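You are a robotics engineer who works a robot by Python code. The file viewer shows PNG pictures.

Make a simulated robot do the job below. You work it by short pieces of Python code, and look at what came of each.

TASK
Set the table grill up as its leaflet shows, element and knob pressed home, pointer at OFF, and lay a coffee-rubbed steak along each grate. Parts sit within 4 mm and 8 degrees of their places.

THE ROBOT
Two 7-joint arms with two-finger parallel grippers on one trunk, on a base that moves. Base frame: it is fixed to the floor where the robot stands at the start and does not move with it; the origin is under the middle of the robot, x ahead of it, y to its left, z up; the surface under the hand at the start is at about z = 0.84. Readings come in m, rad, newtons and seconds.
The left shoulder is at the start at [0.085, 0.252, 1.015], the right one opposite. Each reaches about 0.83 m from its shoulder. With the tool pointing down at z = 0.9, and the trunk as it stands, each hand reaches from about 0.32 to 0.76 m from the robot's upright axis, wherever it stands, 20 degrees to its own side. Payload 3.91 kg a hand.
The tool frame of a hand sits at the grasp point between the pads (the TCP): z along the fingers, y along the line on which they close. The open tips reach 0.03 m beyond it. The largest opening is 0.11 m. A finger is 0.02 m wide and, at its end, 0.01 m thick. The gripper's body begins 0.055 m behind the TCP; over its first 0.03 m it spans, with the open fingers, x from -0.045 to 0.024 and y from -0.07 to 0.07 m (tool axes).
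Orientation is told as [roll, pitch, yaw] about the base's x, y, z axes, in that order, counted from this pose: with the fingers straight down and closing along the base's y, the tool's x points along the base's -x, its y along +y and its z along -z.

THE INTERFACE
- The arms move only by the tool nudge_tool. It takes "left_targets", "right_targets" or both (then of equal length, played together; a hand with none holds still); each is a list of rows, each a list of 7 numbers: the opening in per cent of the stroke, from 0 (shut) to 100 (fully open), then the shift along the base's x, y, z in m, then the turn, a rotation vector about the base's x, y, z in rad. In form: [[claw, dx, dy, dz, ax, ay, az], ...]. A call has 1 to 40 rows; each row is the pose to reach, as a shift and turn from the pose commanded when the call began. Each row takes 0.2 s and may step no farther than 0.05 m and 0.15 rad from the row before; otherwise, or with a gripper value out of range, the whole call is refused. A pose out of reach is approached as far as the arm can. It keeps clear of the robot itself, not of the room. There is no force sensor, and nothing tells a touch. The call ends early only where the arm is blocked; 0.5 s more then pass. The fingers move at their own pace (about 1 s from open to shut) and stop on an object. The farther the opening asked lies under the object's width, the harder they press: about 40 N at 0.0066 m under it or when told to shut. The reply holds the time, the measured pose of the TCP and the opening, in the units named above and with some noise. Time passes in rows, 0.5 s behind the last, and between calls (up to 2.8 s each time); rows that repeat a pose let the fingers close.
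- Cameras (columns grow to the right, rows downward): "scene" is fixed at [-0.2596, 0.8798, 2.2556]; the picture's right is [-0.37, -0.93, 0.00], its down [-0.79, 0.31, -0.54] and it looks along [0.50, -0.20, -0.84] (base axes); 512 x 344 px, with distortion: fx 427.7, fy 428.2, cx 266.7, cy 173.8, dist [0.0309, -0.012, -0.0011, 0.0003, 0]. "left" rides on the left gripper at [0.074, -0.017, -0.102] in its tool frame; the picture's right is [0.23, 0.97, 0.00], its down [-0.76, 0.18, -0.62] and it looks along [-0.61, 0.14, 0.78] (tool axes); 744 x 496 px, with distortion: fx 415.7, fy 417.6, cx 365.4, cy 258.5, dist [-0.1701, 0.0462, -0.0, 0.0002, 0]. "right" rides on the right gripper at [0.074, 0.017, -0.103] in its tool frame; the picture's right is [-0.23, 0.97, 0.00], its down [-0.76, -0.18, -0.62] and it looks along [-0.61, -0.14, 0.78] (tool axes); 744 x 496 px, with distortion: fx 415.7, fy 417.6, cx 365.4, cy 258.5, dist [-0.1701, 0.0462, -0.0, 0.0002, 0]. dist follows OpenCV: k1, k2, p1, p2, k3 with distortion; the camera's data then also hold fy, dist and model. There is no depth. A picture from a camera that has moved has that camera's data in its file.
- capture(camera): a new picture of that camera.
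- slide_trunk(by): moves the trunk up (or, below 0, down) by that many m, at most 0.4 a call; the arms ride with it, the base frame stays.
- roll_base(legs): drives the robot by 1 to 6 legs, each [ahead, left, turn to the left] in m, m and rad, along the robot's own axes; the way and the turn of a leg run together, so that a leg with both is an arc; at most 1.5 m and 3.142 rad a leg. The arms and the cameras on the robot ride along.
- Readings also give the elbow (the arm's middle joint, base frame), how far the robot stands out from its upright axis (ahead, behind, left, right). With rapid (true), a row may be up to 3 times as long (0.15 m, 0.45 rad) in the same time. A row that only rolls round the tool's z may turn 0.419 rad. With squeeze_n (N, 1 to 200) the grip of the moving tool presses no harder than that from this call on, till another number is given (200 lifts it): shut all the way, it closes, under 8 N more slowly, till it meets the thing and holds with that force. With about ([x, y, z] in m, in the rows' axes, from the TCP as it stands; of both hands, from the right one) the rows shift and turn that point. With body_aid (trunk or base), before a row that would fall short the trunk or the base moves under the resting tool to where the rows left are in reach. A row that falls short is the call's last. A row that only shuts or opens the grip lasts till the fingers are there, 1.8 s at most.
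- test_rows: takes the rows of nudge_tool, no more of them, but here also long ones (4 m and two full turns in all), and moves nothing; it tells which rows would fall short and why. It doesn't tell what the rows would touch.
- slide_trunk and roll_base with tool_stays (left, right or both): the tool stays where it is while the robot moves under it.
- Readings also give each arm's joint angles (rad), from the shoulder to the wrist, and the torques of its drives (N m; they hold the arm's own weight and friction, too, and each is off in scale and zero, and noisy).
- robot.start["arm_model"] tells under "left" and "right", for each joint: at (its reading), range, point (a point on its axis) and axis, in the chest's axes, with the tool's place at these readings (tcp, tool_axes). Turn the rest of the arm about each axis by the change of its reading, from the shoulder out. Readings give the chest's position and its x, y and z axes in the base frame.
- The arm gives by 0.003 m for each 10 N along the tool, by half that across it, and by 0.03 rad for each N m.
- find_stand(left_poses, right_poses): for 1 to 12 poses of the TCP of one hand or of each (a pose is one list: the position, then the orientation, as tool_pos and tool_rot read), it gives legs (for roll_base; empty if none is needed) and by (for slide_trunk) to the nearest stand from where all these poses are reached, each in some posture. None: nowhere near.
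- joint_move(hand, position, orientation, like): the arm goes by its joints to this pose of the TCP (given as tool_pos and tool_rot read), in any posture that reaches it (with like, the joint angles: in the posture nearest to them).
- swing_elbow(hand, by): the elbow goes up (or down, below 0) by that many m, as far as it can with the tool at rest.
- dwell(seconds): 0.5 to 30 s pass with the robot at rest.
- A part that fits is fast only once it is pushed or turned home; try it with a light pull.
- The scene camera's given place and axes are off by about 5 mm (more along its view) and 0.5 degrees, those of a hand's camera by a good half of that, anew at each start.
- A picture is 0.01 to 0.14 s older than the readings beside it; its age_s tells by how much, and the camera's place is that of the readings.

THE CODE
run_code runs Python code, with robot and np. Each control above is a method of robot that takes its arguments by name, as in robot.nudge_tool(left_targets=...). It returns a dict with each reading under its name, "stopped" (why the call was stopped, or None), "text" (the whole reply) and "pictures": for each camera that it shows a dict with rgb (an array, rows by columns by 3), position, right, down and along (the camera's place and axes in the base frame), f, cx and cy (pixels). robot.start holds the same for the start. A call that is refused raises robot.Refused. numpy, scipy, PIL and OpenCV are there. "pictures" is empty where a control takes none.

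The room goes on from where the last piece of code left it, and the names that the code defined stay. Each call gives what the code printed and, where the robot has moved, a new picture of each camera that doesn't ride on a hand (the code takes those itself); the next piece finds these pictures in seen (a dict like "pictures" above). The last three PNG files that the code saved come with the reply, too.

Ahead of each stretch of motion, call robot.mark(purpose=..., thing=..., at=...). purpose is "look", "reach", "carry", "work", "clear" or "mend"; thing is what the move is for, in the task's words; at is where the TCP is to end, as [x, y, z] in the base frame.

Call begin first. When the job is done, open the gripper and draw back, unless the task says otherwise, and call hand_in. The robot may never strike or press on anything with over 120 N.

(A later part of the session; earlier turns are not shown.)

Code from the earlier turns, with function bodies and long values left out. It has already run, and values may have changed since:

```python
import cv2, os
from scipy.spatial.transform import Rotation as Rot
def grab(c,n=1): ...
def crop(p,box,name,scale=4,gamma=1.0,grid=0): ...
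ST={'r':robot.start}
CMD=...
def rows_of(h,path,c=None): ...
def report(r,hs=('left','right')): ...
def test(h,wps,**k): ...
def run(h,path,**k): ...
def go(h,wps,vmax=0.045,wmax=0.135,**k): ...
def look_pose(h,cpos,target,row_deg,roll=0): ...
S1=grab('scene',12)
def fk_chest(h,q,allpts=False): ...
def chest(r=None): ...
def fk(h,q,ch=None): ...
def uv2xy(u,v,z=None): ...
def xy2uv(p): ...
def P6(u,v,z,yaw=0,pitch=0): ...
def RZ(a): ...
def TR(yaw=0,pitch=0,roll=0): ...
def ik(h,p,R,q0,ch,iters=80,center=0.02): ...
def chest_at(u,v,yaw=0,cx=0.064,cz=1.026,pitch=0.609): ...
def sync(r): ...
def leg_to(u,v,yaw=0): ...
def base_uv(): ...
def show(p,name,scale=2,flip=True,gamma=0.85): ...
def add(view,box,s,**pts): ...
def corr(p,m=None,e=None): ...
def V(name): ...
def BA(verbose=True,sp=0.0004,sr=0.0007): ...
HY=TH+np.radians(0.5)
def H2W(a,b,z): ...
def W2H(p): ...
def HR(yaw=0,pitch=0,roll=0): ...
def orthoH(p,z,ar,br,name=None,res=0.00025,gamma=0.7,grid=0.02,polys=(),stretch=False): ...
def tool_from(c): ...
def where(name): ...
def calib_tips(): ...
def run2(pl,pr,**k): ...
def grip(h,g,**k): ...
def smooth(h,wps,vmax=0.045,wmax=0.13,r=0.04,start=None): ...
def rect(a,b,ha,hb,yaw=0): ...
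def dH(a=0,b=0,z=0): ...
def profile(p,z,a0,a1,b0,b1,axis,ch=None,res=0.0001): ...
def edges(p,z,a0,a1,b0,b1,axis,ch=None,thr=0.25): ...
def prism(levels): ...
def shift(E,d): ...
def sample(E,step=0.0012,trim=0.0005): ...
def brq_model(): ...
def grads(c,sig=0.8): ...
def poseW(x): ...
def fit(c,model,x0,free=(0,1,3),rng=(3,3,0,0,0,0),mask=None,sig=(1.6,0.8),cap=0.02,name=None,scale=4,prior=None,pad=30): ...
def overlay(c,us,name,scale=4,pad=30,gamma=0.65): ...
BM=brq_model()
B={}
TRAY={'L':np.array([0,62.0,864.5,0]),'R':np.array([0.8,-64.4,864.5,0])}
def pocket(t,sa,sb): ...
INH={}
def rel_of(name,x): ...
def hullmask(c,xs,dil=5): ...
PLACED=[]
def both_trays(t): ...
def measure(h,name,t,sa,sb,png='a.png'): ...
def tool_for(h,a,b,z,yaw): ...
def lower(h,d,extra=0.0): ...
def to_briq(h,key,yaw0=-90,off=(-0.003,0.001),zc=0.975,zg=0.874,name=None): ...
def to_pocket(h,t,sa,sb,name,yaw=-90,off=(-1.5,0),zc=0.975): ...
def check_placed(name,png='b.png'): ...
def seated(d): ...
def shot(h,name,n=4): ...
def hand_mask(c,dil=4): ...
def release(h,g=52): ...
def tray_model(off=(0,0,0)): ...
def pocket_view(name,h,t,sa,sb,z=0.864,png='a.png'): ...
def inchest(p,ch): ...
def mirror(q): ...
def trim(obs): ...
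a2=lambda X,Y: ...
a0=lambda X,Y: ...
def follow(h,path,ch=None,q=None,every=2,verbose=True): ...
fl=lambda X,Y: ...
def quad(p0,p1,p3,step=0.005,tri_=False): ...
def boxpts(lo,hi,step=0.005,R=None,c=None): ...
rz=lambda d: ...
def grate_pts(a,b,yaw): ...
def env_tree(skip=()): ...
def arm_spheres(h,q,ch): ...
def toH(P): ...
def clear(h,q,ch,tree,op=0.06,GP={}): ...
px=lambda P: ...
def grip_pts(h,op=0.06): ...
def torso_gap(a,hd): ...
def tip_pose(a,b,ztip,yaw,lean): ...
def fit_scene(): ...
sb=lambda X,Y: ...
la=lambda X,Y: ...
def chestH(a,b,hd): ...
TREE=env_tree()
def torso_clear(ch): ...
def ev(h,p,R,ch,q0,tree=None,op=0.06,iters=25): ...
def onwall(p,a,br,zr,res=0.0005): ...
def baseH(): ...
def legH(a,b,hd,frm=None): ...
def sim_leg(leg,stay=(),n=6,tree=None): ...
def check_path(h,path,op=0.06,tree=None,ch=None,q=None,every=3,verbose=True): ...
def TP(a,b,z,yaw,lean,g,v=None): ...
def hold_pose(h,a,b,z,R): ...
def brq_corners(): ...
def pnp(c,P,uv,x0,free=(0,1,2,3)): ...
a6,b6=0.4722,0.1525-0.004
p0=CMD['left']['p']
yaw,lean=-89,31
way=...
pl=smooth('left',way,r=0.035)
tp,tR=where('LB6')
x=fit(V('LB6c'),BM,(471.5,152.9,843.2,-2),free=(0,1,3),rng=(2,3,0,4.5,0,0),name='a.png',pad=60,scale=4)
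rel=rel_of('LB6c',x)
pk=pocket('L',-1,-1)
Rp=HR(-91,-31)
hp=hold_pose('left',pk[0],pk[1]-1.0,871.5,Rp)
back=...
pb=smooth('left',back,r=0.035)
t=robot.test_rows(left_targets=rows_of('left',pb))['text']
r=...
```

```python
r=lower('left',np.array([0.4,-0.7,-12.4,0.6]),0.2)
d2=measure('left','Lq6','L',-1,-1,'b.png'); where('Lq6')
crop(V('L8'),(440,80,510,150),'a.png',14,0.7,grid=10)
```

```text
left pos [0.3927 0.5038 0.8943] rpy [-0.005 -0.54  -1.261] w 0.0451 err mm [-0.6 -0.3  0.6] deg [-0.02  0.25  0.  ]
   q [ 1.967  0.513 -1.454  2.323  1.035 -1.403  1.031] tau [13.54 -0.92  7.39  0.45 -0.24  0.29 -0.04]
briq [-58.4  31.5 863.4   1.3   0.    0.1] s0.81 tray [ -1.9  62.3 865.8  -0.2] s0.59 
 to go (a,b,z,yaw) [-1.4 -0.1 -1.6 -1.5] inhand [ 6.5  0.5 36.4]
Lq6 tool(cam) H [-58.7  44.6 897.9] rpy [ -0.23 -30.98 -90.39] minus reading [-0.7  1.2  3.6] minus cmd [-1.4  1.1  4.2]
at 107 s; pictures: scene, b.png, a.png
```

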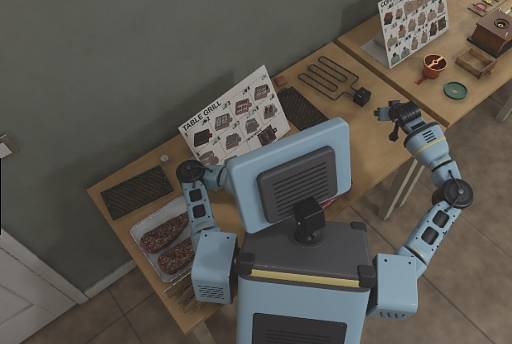

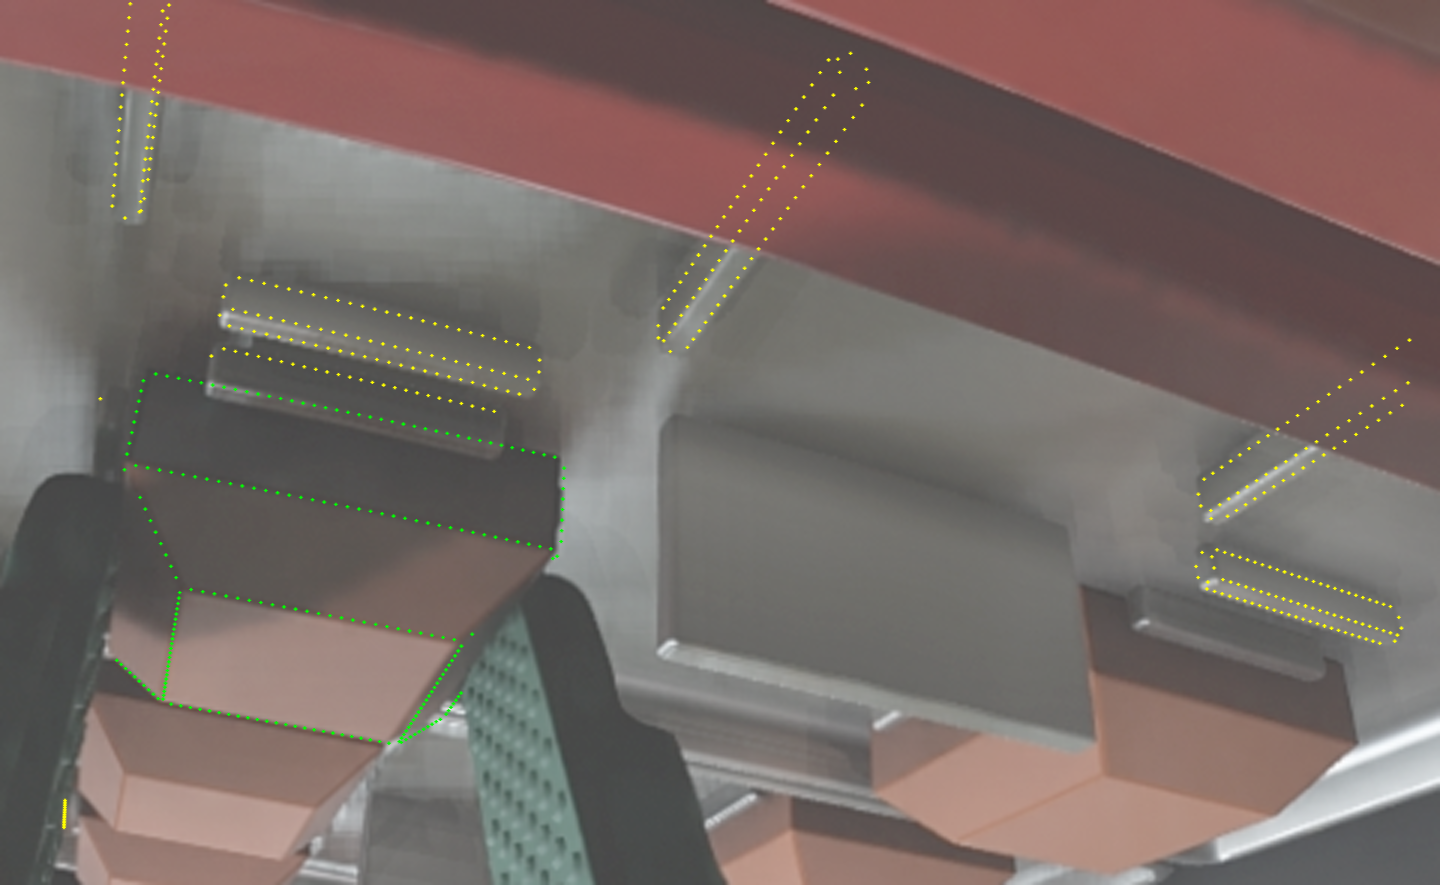

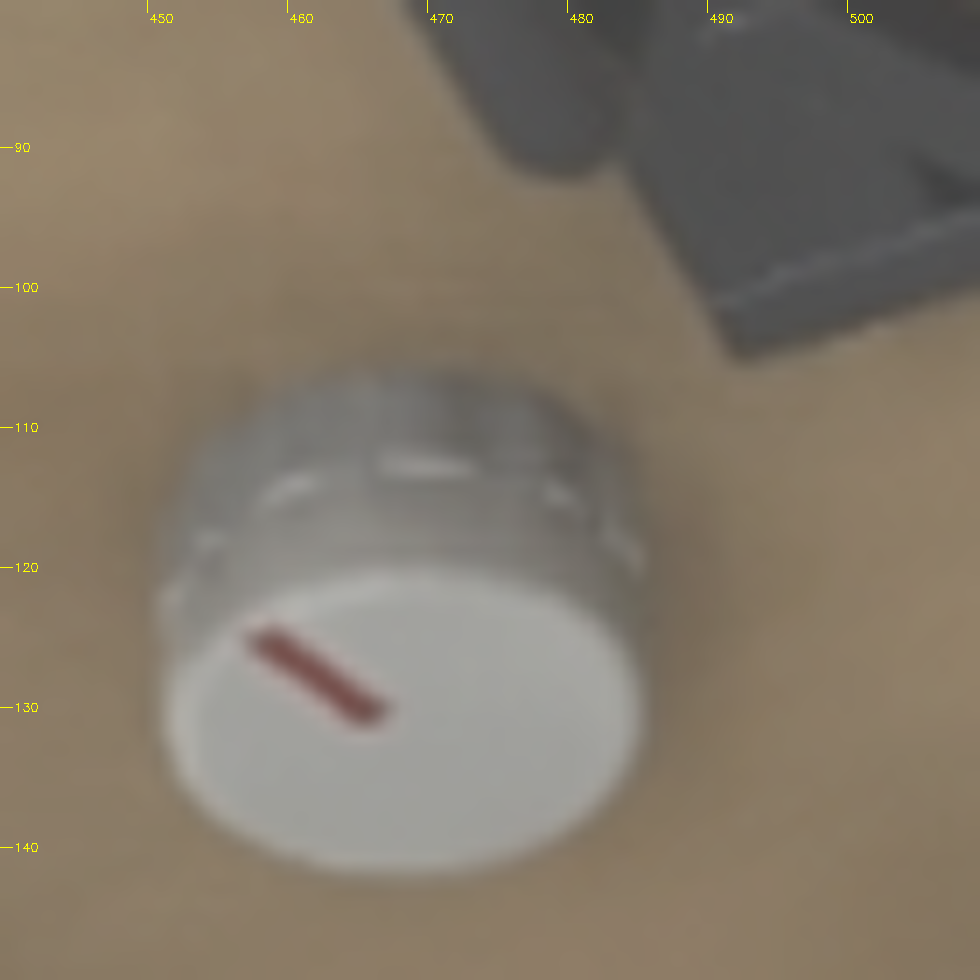

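```python
def cyl_model(r,H,n=72,rb=None):
    rb=rb or r; th=np.arange(n)*2*np.pi/n; e=np.c_[np.cos(th),np.sin(th),0*th]; T=np.c_[-np.sin(th),np.cos(th),0*th]; up=np.tile([0,0,1.],(n,1))
    return (np.vstack([e*r+[0,0,H],e*rb]),np.vstack([T,T]),np.vstack([e,e]),np.vstack([up,-up]))
def pointer(c,x,H):
    t,_=poseW(x); raw=orthoH(c,t[2]+H,(x[0]/1000-0.016,x[0]/1000+0.016),(x[1]/1000-0.016,x[1]/1000+0.016),'_t.png',res=0.0001,grid=0).astype(float); os.remove('_t.png')
    w=np.clip((raw[...,0]-raw[...,1])/(raw[...,0]+1)-0.15,0,None); i,j=np.mgrid[:raw.shape[0],:raw.shape[1]]; A=16-i*0.1; Bb=16-j*0.1; w*=(A**2+Bb**2<14**2)
    m=np.array([(w*A).sum(),(w*Bb).sum()])/w.sum(); Cv=np.cov(np.vstack([A.ravel(),Bb.ravel()]),aweights=w.ravel()); ev_,vec=np.linalg.eigh(Cv); u=vec[:,1]*np.sign(vec[:,1]@m)
    return np.degrees(np.arctan2(m[1],m[0]))%360,np.degrees(np.arctan2(u[1],u[0]))%360,np.linalg.norm(m)
for n in ('L8','L6','L1'):
    best=None
    for r_ in (0.0145,0.015,0.0155):
        for H in (0.017,0.018,0.019,0.020):
            x=fit(V(n),cyl_model(r_,H),(434,326,843,0),free=(0,1),rng=(4.5,4.5,0,0,0,0))
            if best is None or fit.score>best[0]: best=(fit.score,r_,H,x)
    print(n,best,pointer(V(n),best[3],best[2]))
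qR=np.array([2.3,0.7,-1.5,1.4,-1.5,1.5,-2.3]); qL=np.array([2.2,0.2,-1.5,1.5,1.7,-1.5,0.5])
def VP(a,b,z,yaw,lean=0): R=HR(yaw,-lean); return H2W(a,b,z),R
T2=env_tree(('element',)); T3=env_tree(('element','grateR'))
for a,b,hd in ((-0.375,-0.25,25),(-0.36,-0.22,18)):
    ch=chestH(a,b,hd); print('stand',a,b,hd,torso_clear(ch))
    for nm,h,(p,R),tr in (('B7','right',tip_pose(.473,-.307,.845,-13.6,25),TREE),('B8','right',tip_pose(.475,-.216,.845,7,25),TREE),('pfar','right',tip_pose(.058,.097,.865,90,25),TREE),('pnear','right',tip_pose(-.058,.097,.865,90,25),TREE),('pnearup','right',tip_pose(-.058,.097,.94,90,25),TREE),
        ('elem','right',VP(.16,-.506,.897,9),T2),('elemput','right',VP(0,-.18,.92,90),T2),('knob0','left',VP(0,-.18,.945,-90),T2),('knob20','left',VP(0,-.17,.945,-90,20),T2),
        ('hfar','right',VP(.397,-.26,.885,-90),T3),('hfar20','right',VP(.397,-.27,.885,90,20),T3),('hnear','left',VP(.173,-.245,.885,-90,30),T3),('hfarput','right',VP(.112,-.067,.95,-90),T3),('hnearput','left',VP(-.112,-.052,.95,-90,30),T3)):
        q,txt=ev(h,p,R,ch,qR if h=='right' else qL,tr,iters=35); print('  ',nm,txt,np.round(q[[1,6]],2))
```

```text
L8 (np.float64(0.9361220017603197), 0.0155, 0.017, array([436.7943, 322.4241, 843.    ,   0.    ,   0.    ,   0.    ])) (np.float64(195.32428634910113), np.float64(187.85409368307958), np.float64(7.904676863214803))
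L6 (np.float64(0.9207265405049931), 0.015, 0.017, array([436.5609, 324.1142, 843.    ,   0.    ,   0.    ,   0.    ])) (np.float64(198.66951502337713), np.float64(187.622212477928), np.float64(7.67824470335019))
L1 (np.float64(0.9217864089710235), 0.0155, 0.017, array([438.1772, 321.1464, 843.    ,   0.    ,   0.    ,   0.    ])) (np.float64(193.93303698678162), np.float64(186.90757016578652), np.float64(8.315950484173596))
stand -0.375 -0.25 25 (144, 83)
   B7 OK e0 m0.74 q3 0.9 A(82, 'leaflet') B(43, 'grateR') F(29, 'element') S303 [ 0.6 -2.1]
   B8 OK e0 m0.53 q3 0.7 A(25, 'leaflet') B(43, 'leaflet') F(45, 'leaflet') S283 [ 0.43 -2.47]
   pfar OK e0 m0.13 q3 1.5 A(83, 'housing') B(20, 'housing') F(11, 'tabs') S193 [ 0.09 -2.87]
   pnear OK e0 m0.38 q3 1.7 A(83, 'housing') B(20, 'housing') F(11, 'tabs') S125 [-0.03 -2.49]
   pnearup OK e0 m0.38 q3 1.7 A(141, 'table') B(95, 'housing') F(29, 'housing') S111 [-0.03 -2.54]
   elem OK e0 m0.38 q3 2.1 A(141, 'table') B(112, 'table') F(140, 'grateR') S255 [ 1.61 -2.35]
   elemput OK e0 m0.27 q3 2.2 A(110, 'housing') B(59, 'housing') F(6, 'housing') S87 [ 0.57 -2.6 ]
   knob0 OK e0 m0.37 q3 1.7 A(135, 'housing') B(84, 'housing') F(22, 'housing') S86 [-0.04 -0.24]
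   knob20 OK e0 m0.56 q3 1.9 A(94, 'housing') B(72, 'housing') F(21, 'housing') S116 [ 0.16 -0.31]
   hfar OK e0 m0.45 q3 0.7 A(57, 'leaflet') B(57, 'leaflet') F(97, 'leaflet') S288 [ 0.47 -0.92]
   hfar20 XX e330 m0.02 q3 0.9 A(97, 'wall') B(76, 'table') F(77, 'leaflet') S321 [ 0.66 -2.98]
   hnear OK e0 m0.10 q3 0.9 A(55, 'housing') B(4, 'housing') F(61, 'housing') S194 [-0.3 -0.9]
   hfarput OK e0 m0.44 q3 1.6 A(137, 'housing') B(89, 'housing') F(7, 'housing') S189 [0.31 0.13]
   hnearput OK e0 m0.17 q3 2.3 A(110, 'shields') B(64, 'housing') F(7, 'housing') S78 [ 0.73 -0.4 ]
stand -0.36 -0.22 18 (123, 83)
   B7 OK e0 m0.76 q3 0.8 A(81, 'leaflet') B(43, 'grateR') F(29, 'element') S284 [ 0.47 -2.15]
   B8 OK e0 m0.47 q3 0.6 A(24, 'leaflet') B(43, 'leaflet') F(45, 'leaflet') S265 [ 0.29 -2.54]
   pfar OK e0 m0.12 q3 1.5 A(83, 'housing') B(20, 'housing') F(11, 'tabs') S173 [-0.   -2.89]
   pnear OK e0 m0.29 q3 1.7 A(83, 'housing') B(20, 'housing') F(11, 'tabs') S93 [-0.11 -2.51]
   pnearup OK e0 m0.30 q3 1.7 A(141, 'table') B(95, 'housing') F(29, 'housing') S73 [-0.11 -2.55]
   elem OK e0 m0.38 q3 2.1 A(141, 'table') B(112, 'table') F(140, 'grateR') S252 [ 1.49 -2.39]
   elemput OK e0 m0.26 q3 2.2 A(110, 'housing') B(59, 'housing') F(6, 'housing') S73 [ 0.49 -2.64]
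   knob0 OK e0 m0.42 q3 1.8 A(135, 'housing') B(84, 'housing') F(22, 'housing') S71 [ 0.02 -0.06]
   knob20 OK e0 m0.52 q3 2.0 A(100, 'housing') B(72, 'housing') F(21, 'housing') S94 [ 0.23 -0.12]
   hfar OK e0 m0.44 q3 0.6 A(56, 'leaflet') B(57, 'leaflet') F(97, 'leaflet') S268 [ 0.32 -0.98]
   hfar20 XX e347 m0.02 q3 0.8 A(98, 'wall') B(76, 'table') F(76, 'leaflet') S301 [ 0.52 -2.98]
   hnear OK e0 m0.27 q3 1.1 A(54, 'housing') B(4, 'housing') F(61, 'housing') S208 [-0.13 -0.68]
   hfarput OK e0 m0.45 q3 1.6 A(137, 'housing') B(89, 'housing') F(7, 'housing') S177 [0.22 0.1 ]
   hnearput XX e8 m0.02 q3 2.5 A(67, 'shields') B(65, 'housing') F(4, 'housing') S41 [ 0.81 -0.19]
at 107 s; pictures: none, as the robot has not moved
```

```python
KN=np.array([437.0,322.5,843,187.5]); TK=env_tree(('knob',))
p0=CMD['left']['p']+[0,0,0.001]; st=dict(p=p0,R=CMD['left']['R'],g=52)
for lean in (0,8,14):
    way=[(p0+[0,0,0.08],None,52,0.035),TP(0.10,0.11,0.95,-90,28,40),TP(0.22,0.33,0.945,-86,22,40),TP(0.40,0.345,0.92,-82.5,lean,40),TP(0.4372,0.3215,0.875,-82.5,lean,40,0.03),TP(0.4372,0.3215,0.8438,-82.5,lean,40,0.016)]
    pl=smooth('left',way,r=0.03,start=st); print(lean,len(pl)); q=check_path('left',pl,op=0.046,verbose=False,tree=TK)
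```

```text
0 20
worst {'arm': ((40, 'leaflet'), 15), 'body': ((33, 'leaflet'), 14), 'fing': ((19, 'housing'), 0), 'self': (61, 1), 'm': (np.float64(0.19), 0), 'err': (np.float64(-0.0), 0)}
8 20
worst {'arm': ((48, 'shields'), 0), 'body': ((44, 'leaflet'), 14), 'fing': ((19, 'housing'), 0), 'self': (61, 1), 'm': (np.float64(0.19), 0), 'err': (np.float64(-0.0), 0)}
14 20
worst {'arm': ((48, 'shields'), 0), 'body': ((47, 'housing'), 0), 'fing': ((18, 'grateL'), 19), 'self': (61, 1), 'm': (np.float64(0.19), 0), 'err': (np.float64(-0.0), 0)}
at 107 s; pictures: none, as the robot has not moved
```

```python
release('left'); PLACED.append(np.r_[pocket('L',-1,-1),861,0]); p0=CMD['left']['p']; lean=0
way=[(p0+[0,0,0.08],None,52,0.035),TP(0.10,0.11,0.95,-90,28,40),TP(0.22,0.33,0.945,-86,22,40),TP(0.40,0.345,0.92,-82.5,lean,40),TP(0.4372,0.3215,0.875,-82.5,lean,40,0.03),TP(0.4372,0.3215,0.8438,-82.5,lean,40,0.016)]
pl=smooth('left',way,r=0.03)
robot.mark(purpose='reach',thing='knob',at=pl[-1][0].tolist())
r=run('left',pl); shot('left','LK',6); tp,tR=where('LK')
crop(V('LK'),(280,100,460,270),'a.png',7,0.7,grid=20)
for r_ in (0.0148,0.015,0.0153):
    for H in (0.017,0.018):
        x=fit(V('LK'),cyl_model(r_,H,rb=0.0157),KN,free=(0,1),rng=(3,3,0,0,0,0)); print(r_,H,np.round(x[:3],1),round(fit.score,3),np.round(pointer(V('LK'),x,H),1))
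```

```text
left pos [0.3929 0.5038 0.8959] rpy [-0.003 -0.54  -1.261] w 0.057 err mm [-0.4 -0.3  1.2] deg [0.01 0.16 0.06]
   q [ 1.97   0.511 -1.452  2.323  1.038 -1.407  1.031] tau [13.14 -0.52  7.47  1.17 -0.27  0.28 -0.08]
left pos [0.7786 0.9229 0.8764] rpy [ 0.    -0.003 -1.127] w 0.0439 err mm [1.  1.6 2.6] deg [-0.16 -0.07 -0.07]
   q [ 1.916  1.115 -1.239  1.14   1.428 -1.66  -0.639] tau [13.54  3.18  7.52  1.23  0.07  0.07 -0.13]
LK tool(cam) H [439.4 322.4 878.7] rpy [ -0.03  -0.12 -82.76] minus reading [ 0.8 -0.4  2.3] minus cmd [2.2 0.9 4.9]
0.0148 0.017 [439.2 321.4 843. ] 0.795 [189.9 189.1   8.3]
0.0148 0.018 [439.1 322.1 843. ] 0.733 [190.4 189.1   8.4]
0.015 0.017 [439.2 321.5 843. ] 0.804 [190.6 189.1   8.3]
0.015 0.018 [439.1 322.2 843. ] 0.727 [190.8 189.1   8.4]
0.0153 0.017 [439.2 321.8 843. ] 0.78 [192.2 189.1   8.3]
0.0153 0.018 [438.8 322.6 843. ] 0.69 [194.2 189.1   8.2]
at 112 s; pictures: scene, a.png
```

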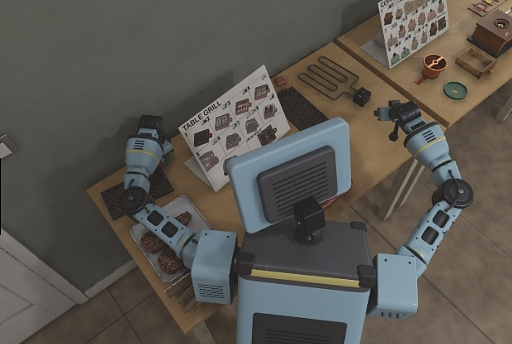

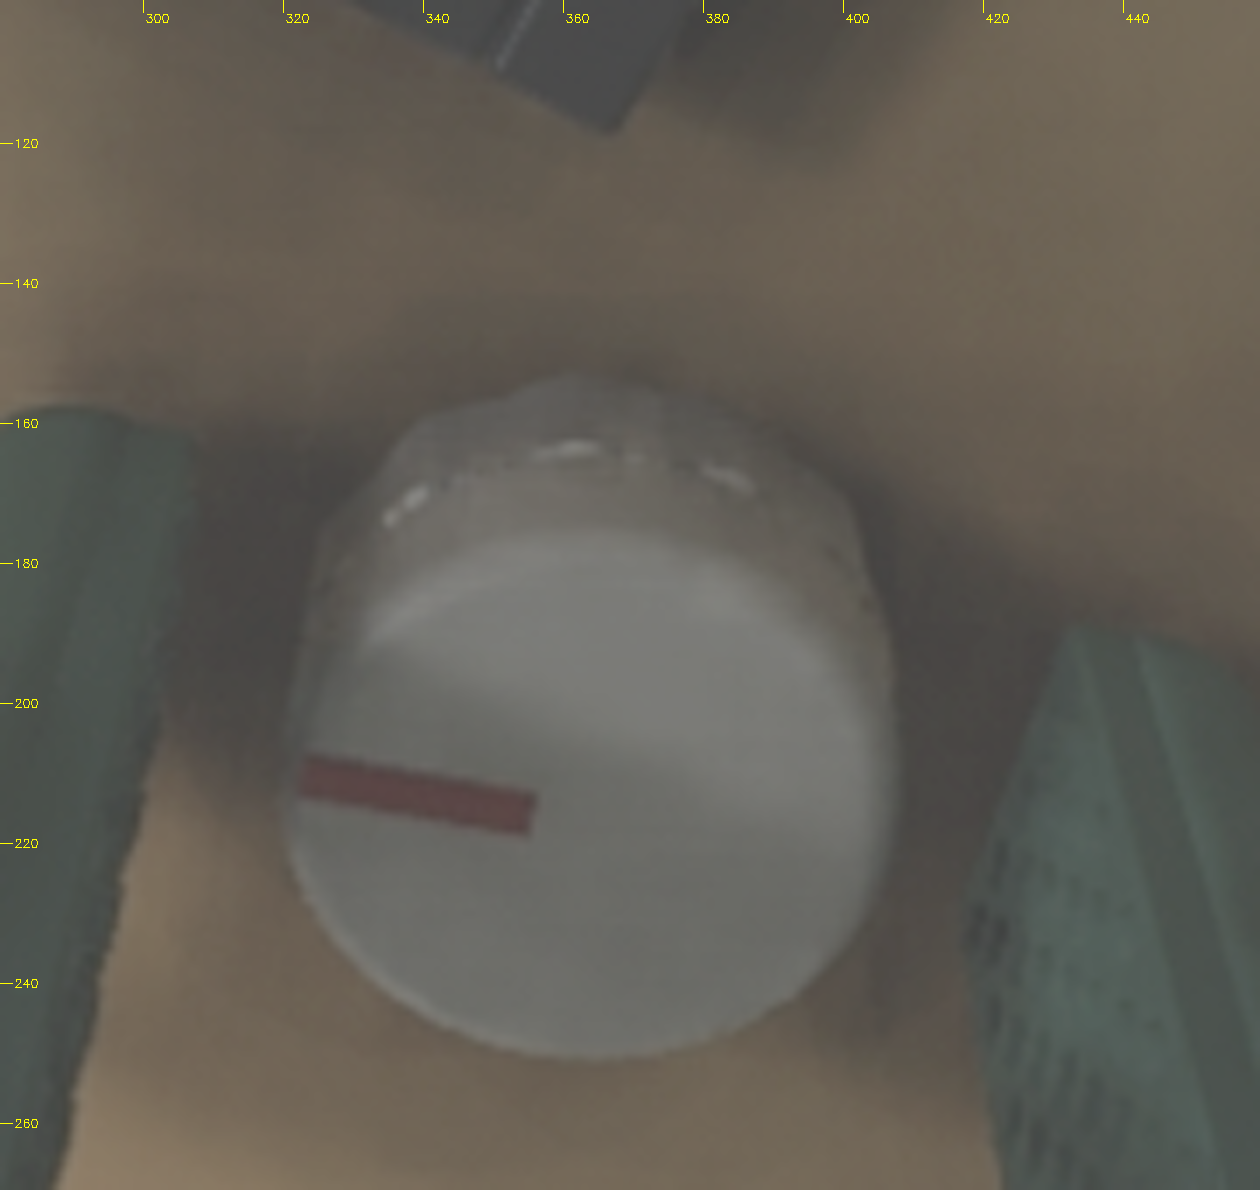

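```python
RST=(-0.360,-0.22,24)
def at_stand(p,R,frm,to=None):
    """pose that, riding with the base from `to` (now) to `frm`, ends at p,R"""
    to=baseH() if to is None else to; Q=rz(to[2]-frm[2]); return H2W(to[0],to[1],0)+Q@(p-H2W(frm[0],frm[1],0)),Q@R
robot.mark(purpose='carry',thing='knob',at=H2W(0.19,0.30,1.0).tolist())
r=grip('left',0); shot('left','LKc',6)
x=fit(V('LKc'),cyl_model(0.015,0.017,rb=0.0157),(439.2,321.5,843,0),free=(0,1),rng=(2,2,0,0,0,0)); pa=pointer(V('LKc'),x,0.017); x[3]=pa[1]; KREL=rel_of('LKc',x); print(x,pa,KREL[0])
p0=CMD['left']['p']
pl=smooth('left',[(p0+[0,0,0.05],None,0,0.03),(H2W(0.39,0.355,0.97),None,0),(H2W(0.18,0.31,1.0),HR(-110),0)],r=0.03)
pt,Rt=tip_pose(0.44,-0.30,0.94,-13.6,25); pt,Rt=at_stand(pt,Rt,RST)
pr=smooth('right',[(pt,Rt,56)],vmax=0.025)
check_path('left',pl,op=0.03,verbose=False,tree=TK); check_path('right',pr,verbose=False)
n=max(len(pl),len(pr)); t=robot.test_rows(left_targets=rows_of('left',pl+[pl[-1]]*(n-len(pl))),right_targets=rows_of('right',pr+[pr[-1]]*(n-len(pr))))['text']; print(t)
if t.startswith('every row'):
    r=run2(pl,pr); TREE=TK
    leg=legH(*RST); print(leg); sim_leg(leg,n=7)
```

```text
left pos [0.7784 0.9224 0.8761] rpy [ 0.001  0.001 -1.129] w 0.0307 err mm [0.8 1.1 2.3] deg [ 0.08 -0.03 -0.19]
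   q [ 1.915  1.115 -1.239  1.141  1.428 -1.658 -0.637] tau [13.81  3.12  7.76  1.12  0.11  0.02 -0.19]
[437.9015 321.1393 843.     188.5922   0.       0.    ] (np.float64(192.40300767001432), np.float64(188.59218454084456), np.float64(6.259703342214395)) [-0.0011 -0.      0.0362]
worst {'arm': ((32, 'leaflet'), 4), 'body': ((6, 'leaflet'), 6), 'fing': ((27, 'grateL'), 0), 'self': (195, 8), 'm': (np.float64(0.15), 7), 'err': (np.float64(-0.0), 0)}
worst {'arm': ((221, 'table'), 7), 'body': ((169, 'housing'), 2), 'fing': ((176, 'element'), 0), 'self': (291, 0), 'm': (np.float64(0.38), 0), 'err': (np.float64(-0.0), 0)}
every row is in reach
left pos [0.5356 0.8322 0.9994] rpy [-0.004  0.    -1.601] w 0.0307 err mm [-1.   1.3 -0.6] deg [0.01 0.23 0.27]
   q [ 2.053  1.356 -1.07   2.18   1.817 -1.929 -0.253] tau [ 8.29  0.21  6.71 -1.06  0.11  0.08 -0.14]
right pos [0.4517 0.0138 0.973 ] rpy [ 0.003 -0.437 -1.139] w 0.0619 err mm [-0.6  0.7  1.8] deg [ 0.03 -0.16  0.14]
   q [ 2.255  0.738 -1.555  1.208 -1.909  1.506 -2.03 ] tau [20.33 -0.78  7.58  0.4  -0.49 -0.49 -0.16]
[0.10224818576647611, -0.5698579213623673, 1.2170382858376183]
base [-0.395  0.253] -36 torso (85, 81)
     left [0.134 0.334 0.997] {'arm': (58, 'shields'), 'body': (111, 'leaflet'), 'fing': (92, 'steaks'), 'self': 193}
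     right [-0.062 -0.466  0.968] {'arm': (218, 'table'), 'body': (168, 'table'), 'fing': (153, 'element'), 'self': 301}
base [-0.425  0.175] -26 torso (140, 123)
     left [0.083 0.347 0.997] {'arm': (73, 'shields'), 'body': (135, 'shields'), 'fing': (88, 'shields'), 'self': 193}
     right [ 0.029 -0.474  0.968] {'arm': (202, 'element'), 'body': (141, 'element'), 'fing': (72, 'element'), 'self': 301}
base [-0.44   0.094] -16 torso (159, 155)
     left [0.031 0.351 0.997] {'arm': (69, 'shields'), 'body': (117, 'shields'), 'fing': (43, 'shields'), 'self': 193}
     right [ 0.119 -0.467  0.968] {'arm': (171, 'element'), 'body': (122, 'element'), 'fing': (43, 'element'), 'self': 301}
base [-0.441  0.012] -6 torso (168, 177)
     left [-0.022  0.346  0.997] {'arm': (90, 'shields'), 'body': (116, 'shields'), 'fing': (31, 'shields'), 'self': 193}
     right [ 0.207 -0.445  0.968] {'arm': (170, 'element'), 'body': (110, 'element'), 'fing': (37, 'element'), 'self': 301}
base [-0.427 -0.07 ] 4 torso (165, 171)
     left [-0.073  0.332  0.997] {'arm': (145, 'shields'), 'body': (116, 'shields'), 'fing': (31, 'shields'), 'self': 193}
     right [ 0.289 -0.408  0.968] {'arm': (166, 'element'), 'body': (122, 'element'), 'fing': (67, 'element'), 'self': 301}
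base [-0.4   -0.148] 14 torso (141, 126)
     left [-0.12   0.309  0.997] {'arm': (160, 'shields'), 'body': (116, 'shields'), 'fing': (31, 'shields'), 'self': 193}
     right [ 0.364 -0.356  0.968] {'arm': (149, 'leaflet'), 'body': (127, 'leaflet'), 'fing': (67, 'element'), 'self': 301}
base [-0.36 -0.22] 24 torso (122, 72)
     left [-0.163  0.278  0.997] {'arm': (178, 'shields'), 'body': (117, 'shields'), 'fing': (47, 'shields'), 'self': 193}
     right [ 0.429 -0.293  0.968] {'arm': (88, 'leaflet'), 'body': (70, 'leaflet'), 'fing': (72, 'grateR'), 'self': 301}
at 116 s; pictures: scene
```

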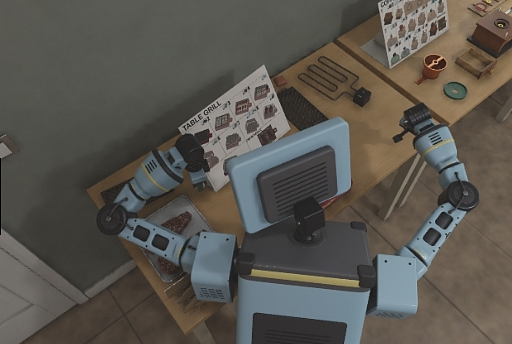

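```python
def scene_shift(box,ref=None):
    a=(ref or S1)['rgb'].astype(np.float32).mean(2); b=grab('scene',6)['rgb'].astype(np.float32).mean(2); x0,y0,x1,y1=box
    w=np.eye(2,3,dtype=np.float32); cc,w=cv2.findTransformECC(a[y0:y1,x0:x1],b[y0:y1,x0:x1],w,cv2.MOTION_TRANSLATION); return round(cc,3),np.round(w[:,2],2)
print('leaflet shift px',scene_shift((222,65,270,120)))
robot.mark(purpose='reach',thing='briquette',at=H2W(0.429,-0.293,0.97).tolist())
r=robot.roll_base(legs=[leg]); sync(r); print(r['stopped'],baseH(),r['chest position'])
c=shot('right','R10',6); where('R10'); show(c,'a.png',flip=True,gamma=0.7)
for k in ('B7','B8'):
    x=fit(V('R10'),BM,B[k][:4],rng=(6,6,0,3,0,0)); print(k,x,fit.score); B[k]=x
```

```text
leaflet shift px (0.987, array([-0.01, -0.01], dtype=float32))
None [-0.3578 -0.2103 24.1697] [0.2273, 0.2107, 1.0802]
R10 tool(cam) H [ 429.2 -282.9  973.7] rpy [  0.22 -25.09 -13.12] minus reading [ 0.6 -0.7  2. ] minus cmd [ 0.6 -0.7  2. ]
B7 [ 469.9489 -307.7567  840.      -14.1281    0.        0.    ] 0.74956172286045
B8 [ 472.7467 -216.3981  840.        6.4345    0.        0.    ] 0.6020065786490281
at 121 s; pictures: scene, a.png
```

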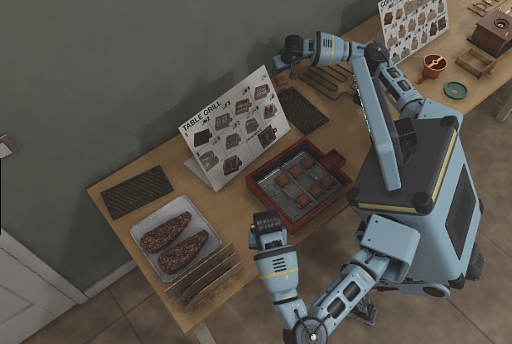

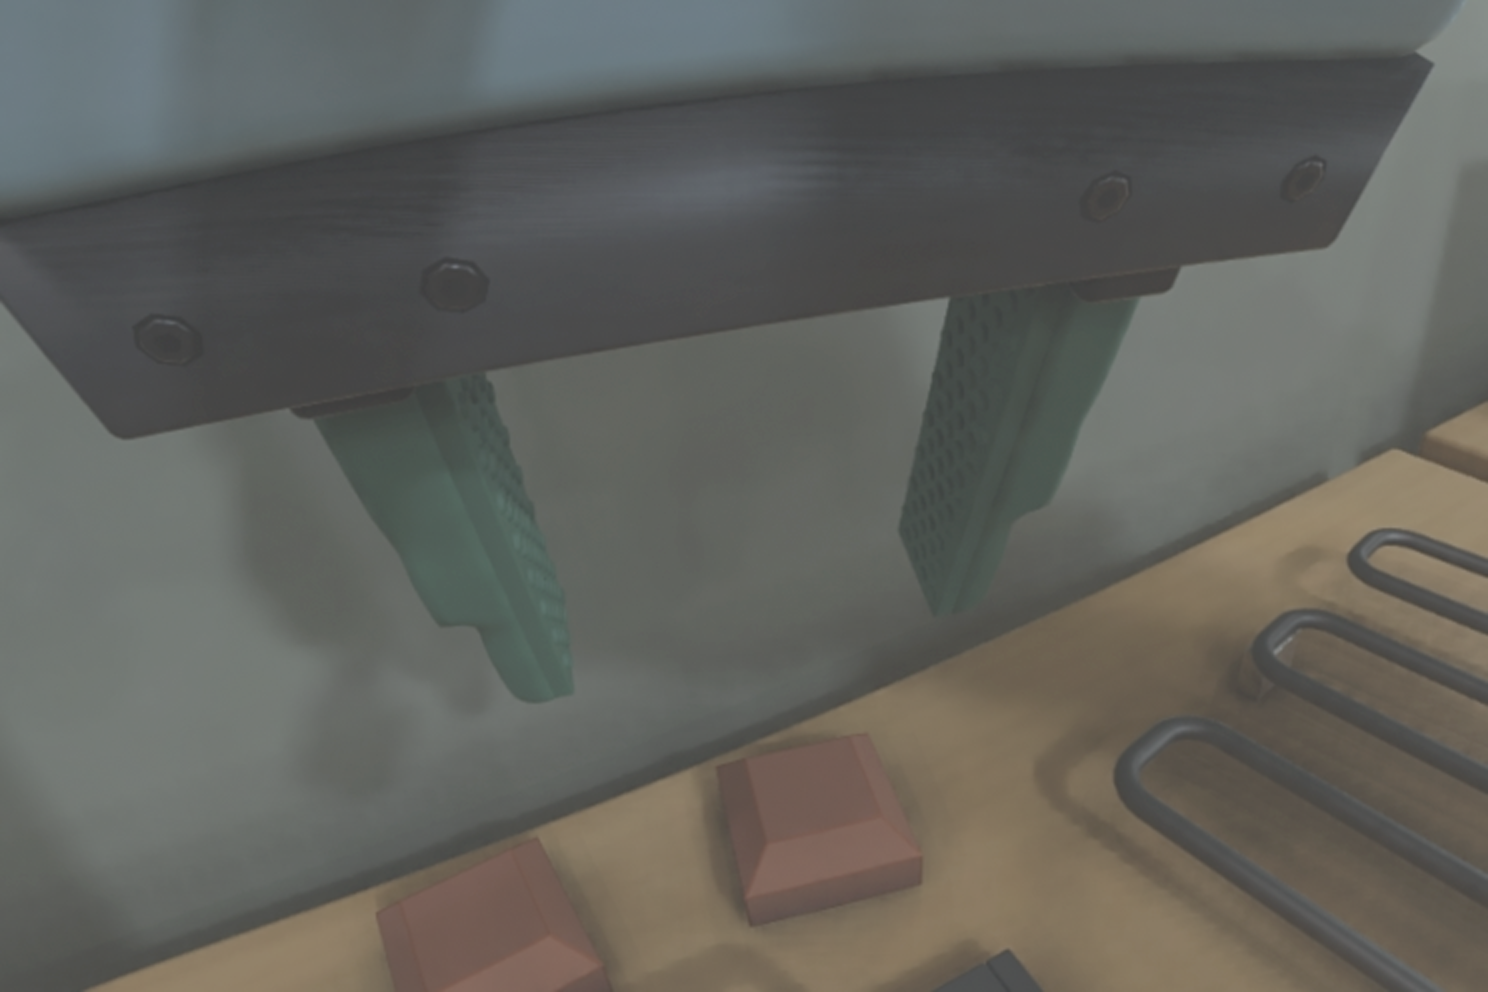

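```python
def safe(h,path,op,tree=None,lim=(10,8,-1),q=None):
    ch=chest(); q=np.array(ST['r'][h+'_joint angles']) if q is None else q; w=dict(arm=(999,),body=(999,),fing=(999,),self=999,m=9,err=0)
    for i,(p,R,g) in enumerate(path):
        q,err,m,pts=ik(h,p,R,q,ch,iters=22); cl=clear(h,q,ch,tree or TREE,op)
        for k in ('arm','body','fing'):
            if cl[k][0]<w[k][0]: w[k]=cl[k]+(i,)
        w['self']=min(w['self'],cl['self']); w['m']=min(w['m'],round(float(m),2)); w['err']=max(w['err'],round(float(err)*1000,1))
    ok=w['arm'][0]>=lim[0] and w['body'][0]>=lim[1] and w['fing'][0]>=lim[2] and w['err']<1; print('safe' if ok else 'NOT SAFE',w); safe.q=q; return ok
def reachable(h,path):
    t=robot.test_rows(**{h+'_targets':rows_of(h,path[:40])})['text']
    if not t.startswith('every row'): print(t)
    return t.startswith('every row')
def far_grasp(key):
    x=B[key]; f=rz(x[3])[:2,0]; return x[:2]/1000+0.004*f+[-0.002,0.0005],x[3]
g,yaw=far_grasp('B7'); lean=25
pl=smooth('right',[TP(g[0]-0.002,g[1],0.885,yaw,lean,56,0.035),TP(g[0],g[1],0.8445,yaw,lean,56,0.016)],r=0.02)
def far_back(g,yaw,hp,Rp,st=None):
    return smooth('right',[TP(g[0],g[1],0.905,yaw,lean,0,0.03),TP(0.27,-0.29,0.945,15,lean,0),TP(0.09,-0.13,0.95,62,lean,0),(hp+[0,0,0.072],Rp,0),(hp+[0,0,0.01],None,0,0.03),(hp,None,0,0.01)],r=0.04,start=st)
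ok=safe('right',pl,0.062); hp,Rp=tip_pose(0.058,0.097,0.875,90,lean); pb=far_back(g,yaw,hp,Rp,dict(p=pl[-1][0],R=pl[-1][1],g=0)); ok&=safe('right',pb,0.046,q=safe.q)
if ok and reachable('right',pl+pb):
    robot.mark(purpose='reach',thing='briquette',at=pl[-1][0].tolist())
    r=run('right',pl); shot('right','RB7',4); tp,tR=where('RB7')
    x=fit(V('RB7'),BM,B['B7'][:4],free=(0,1,2,3),rng=(4,4,2,0,0,0),name='a.png',pad=90,scale=3); rel=rel_of('RB7',x); print(np.round(x,1),round(fit.score,2),'in tool',np.round(rel[0]*1000,1))
    print('low tip corner above briquette bottom',(tp+tR@[0.0095,0,0.03])[2]*1000-x[2])
```

```text
safe {'arm': (78, 'leaflet', 0), 'body': (43, 'grateR', 4), 'fing': (27, 'element', 4), 'self': 306, 'm': 0.57, 'err': 0}
safe {'arm': (83, 'leaflet', 0), 'body': (30, 'housing', 21), 'fing': (16, 'tabs', 21), 'self': 96, 'm': 0.2, 'err': 0}
right pos [0.9929 0.3305 0.8773] rpy [ 0.001 -0.435  0.07 ] w 0.0619 err mm [ 0.4 -1.7  1.6] deg [0.05 0.08 0.16]
   q [ 2.098  0.724 -1.58   1.07  -1.955  1.312 -2.073] tau [20.97  1.17  7.3   0.91 -0.49 -0.49 -0.12]
RB7 tool(cam) H [ 460.4 -304.   877.6] rpy [  0.15 -24.98 -13.89] minus reading [1.1 2.9 0.3] minus cmd [0.9 1.1 1.9]
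[ 470.3 -305.1  840.6  -13.9    0.     0. ] 0.65 in tool [ 6.7  1.2 37.7]
low tip corner above briquette bottom 5.734535266883654
at 123 s; pictures: scene, a.png
```

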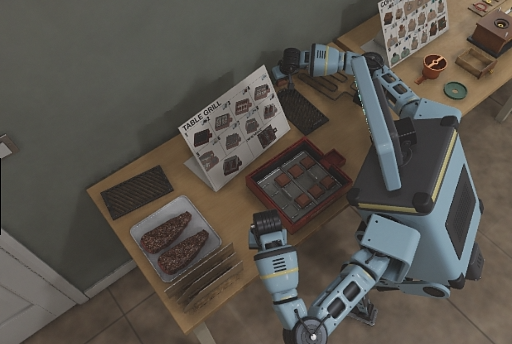

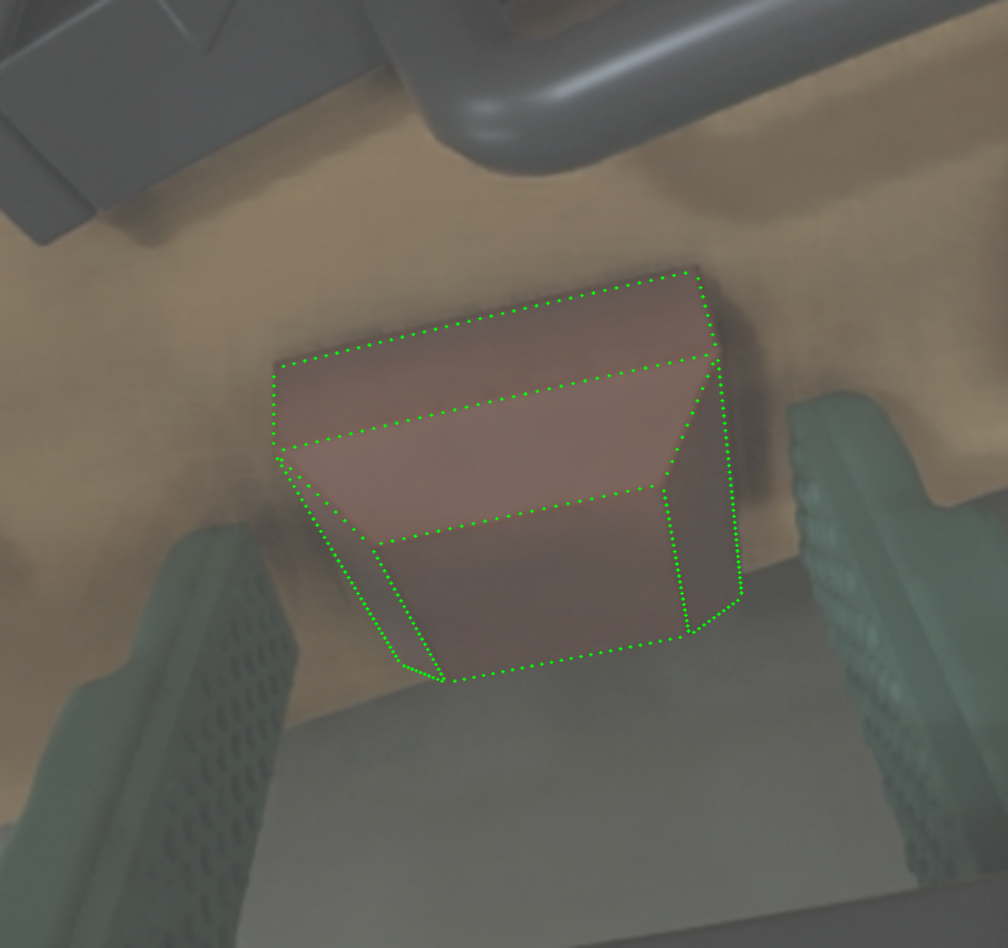

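```python
def close_and_fit(h,name,xprev,relprev):
    r=grip(h,0); shot(h,name,4); tp,tR=tool_from(V(name)); t=W2H(tp+tR@(relprev[0]*[1,0,1]))*1000
    x=fit(V(name),BM,(t[0],t[1],t[2],xprev[3]),free=(0,1,3),rng=(2,2,0,1.5,0,0)); INH[h]=rel_of(name,x); print('in hand',np.round(INH[h][0]*1000,1),round(fit.score,2)); return r
robot.mark(purpose='carry',thing='briquette',at=H2W(0.058,0.083,0.895).tolist())
r=close_and_fit('right','RB7c',x,rel); TRAY['L'][2]=864
pk=pocket('L',1,1); Rp=HR(90,-25); hp=hold_pose('right',pk[0]-2,pk[1],871.5,Rp); pb=far_back(g,yaw,hp,Rp)
if 0.043<r['right_gripper_width']<0.047 and safe('right',pb,0.046):
    r=run('right',pb)
    d=measure('right','Rp7','L',1,1,'b.png'); print(pocket_view('Rp7','right','L',1,1,z=0.864))
```

```text
right pos [0.9928 0.3305 0.8776] rpy [ 0.002 -0.436  0.07 ] w 0.0446 err mm [ 0.3 -1.7  1.9] deg [0.1  0.03 0.19]
   q [ 2.098  0.726 -1.58   1.072 -1.955  1.312 -2.072] tau [20.88  0.63  7.36  0.91 -0.41 -0.47 -0.12]
in hand [ 6.8 -0.4 37.6] 0.67
safe {'arm': (83, 'leaflet', 0), 'body': (32, 'housing', 21), 'fing': (16, 'tabs', 21), 'self': 96, 'm': 0.21, 'err': 0}
right pos [0.4872 0.5769 0.9093] rpy [ 0.002 -0.435  1.888] w 0.0446 err mm [-1.   0.1  0.9] deg [-0.1   0.08  0.22]
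   q [ 2.105  0.171 -1.524  1.656 -1.731  1.206 -2.784] tau [19.1   0.92  9.62  1.07 -0.21 -0.76 -0.09]
briq [ 55.6  91.2 873.5  90.   -0.1   0.1] s0.85 tray [  0.9  60.7 864.3   0.4] s0.83 
 to go (a,b,z,yaw) [  3.    1.  -13.3   0.4] inhand [ 7.  -0.2 37.4]
[ 55.6011  91.1682 873.5432  90.0333  -0.1345   0.0598]
at 128 s; pictures: scene, b.png, a.png
```

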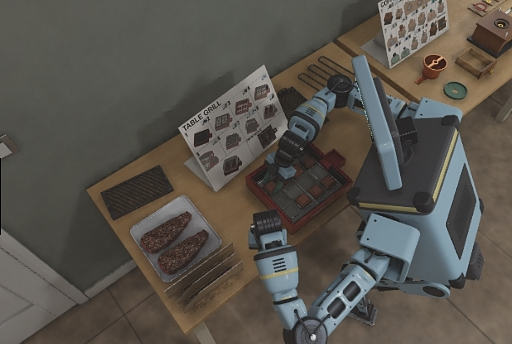

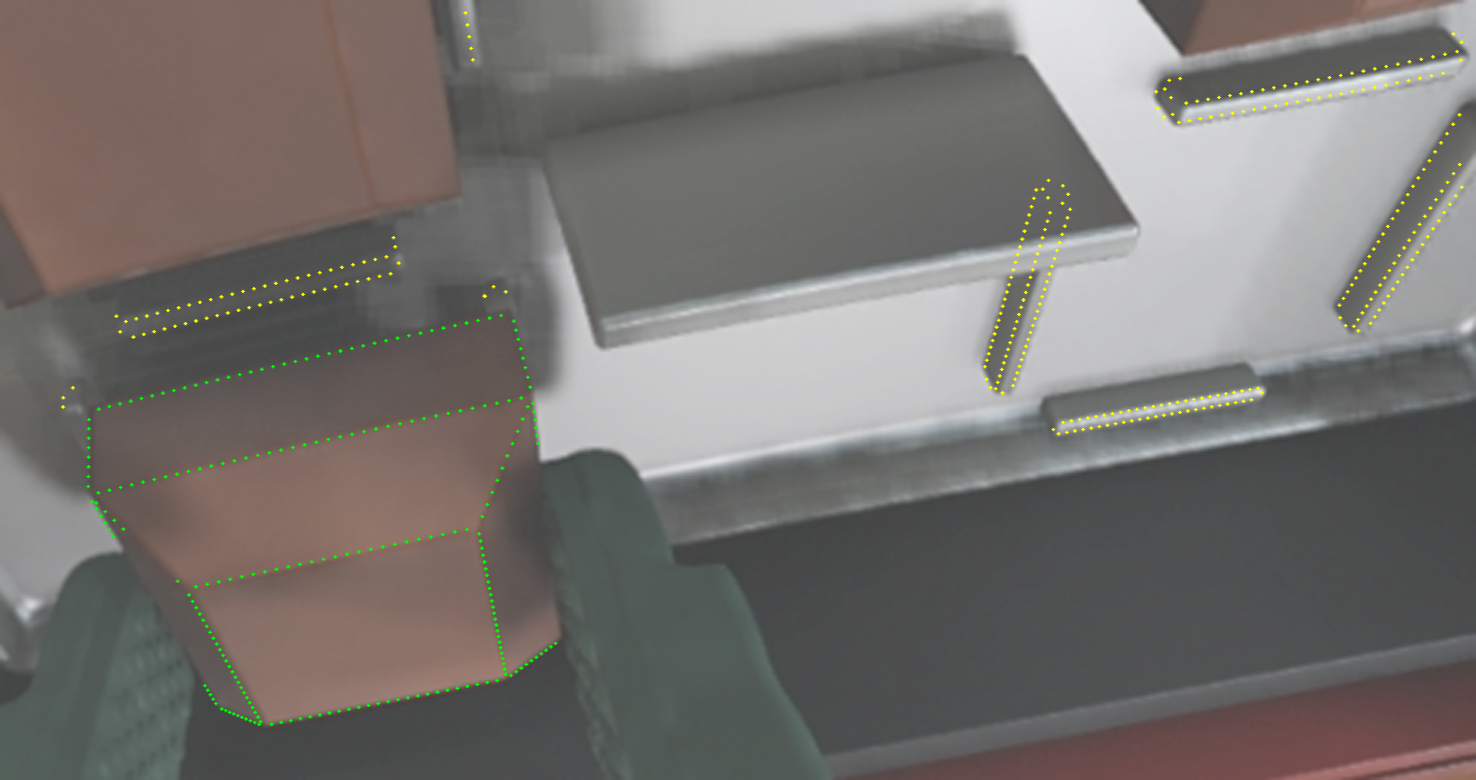

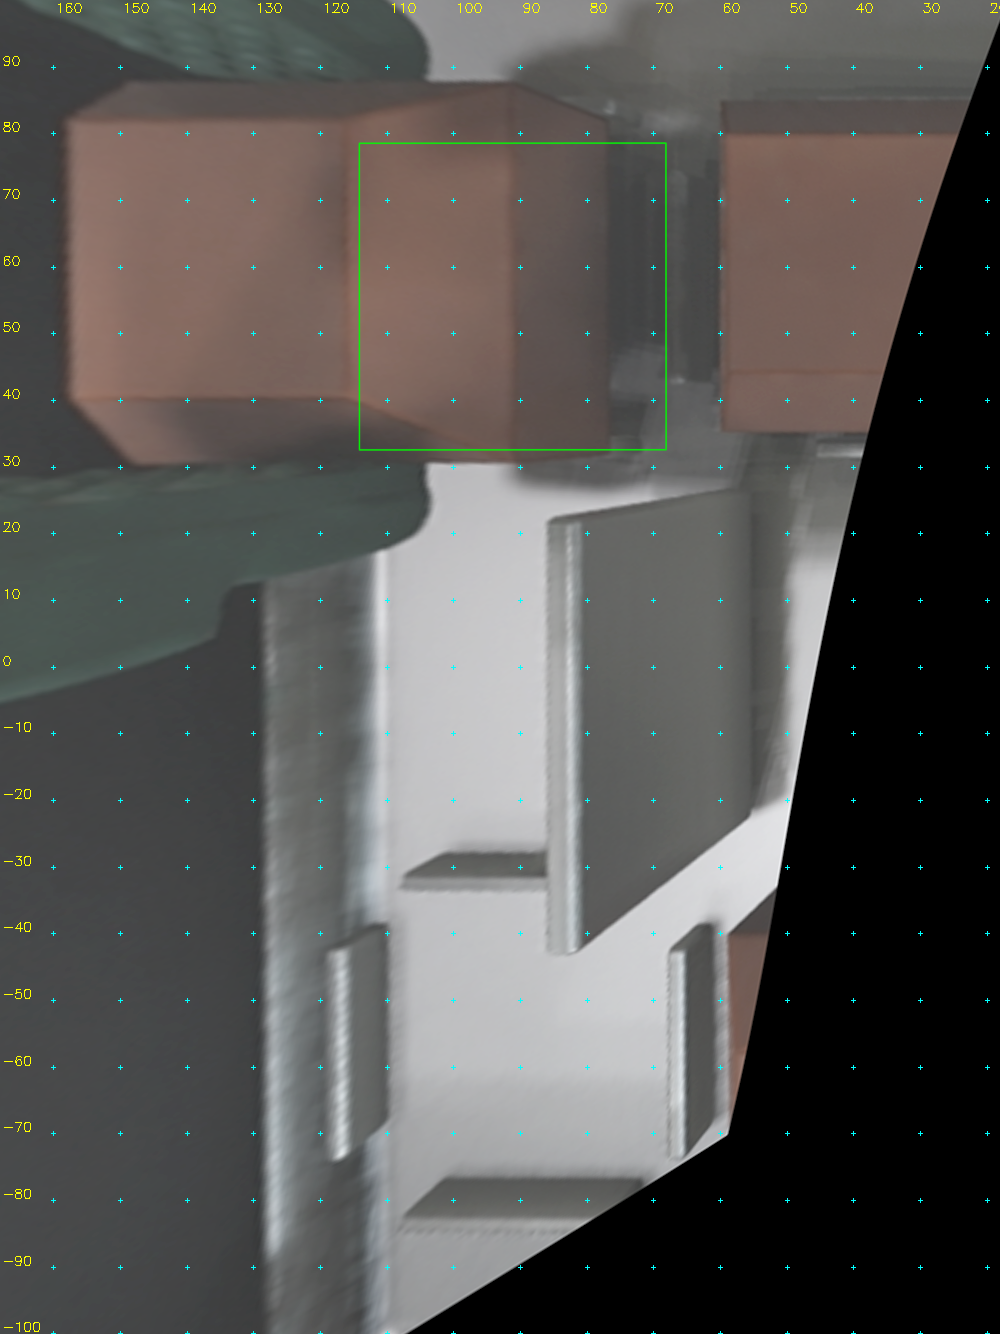

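```python
import inspect
robot.mark(purpose='carry',thing='briquette',at=(CMD['right']['p']+dH(0.0026,0.0007,-0.0134)).tolist())
r=lower('right',np.array([2.6,0.7,-13.2,0]),0.2)
d=measure('right','b7c','L',1,1)
xb=pocket_view('b7c','right','L',1,1,png='b.png')
```

```text
right pos [0.4906 0.5782 0.8945] rpy [ 0.002 -0.437  1.888] w 0.0446 err mm [ 0.1 -0.1 -0.5] deg [0.   0.11 0.22]
   q [ 2.082  0.173 -1.539  1.646 -1.751  1.187 -2.794] tau [18.83  0.54  9.24  0.88 -0.32 -0.66 -0.16]
briq [ 59.4  91.8 859.7  90.1  -0.1  -0. ] s0.81 tray [ -0.1  60.7 863.    0.2] s0.82 
 to go (a,b,z,yaw) [-1.7  0.2 -0.7  0.1] inhand [ 6.9 -0.3 37.8]
at 129 s; pictures: scene, a.png, b.png
```

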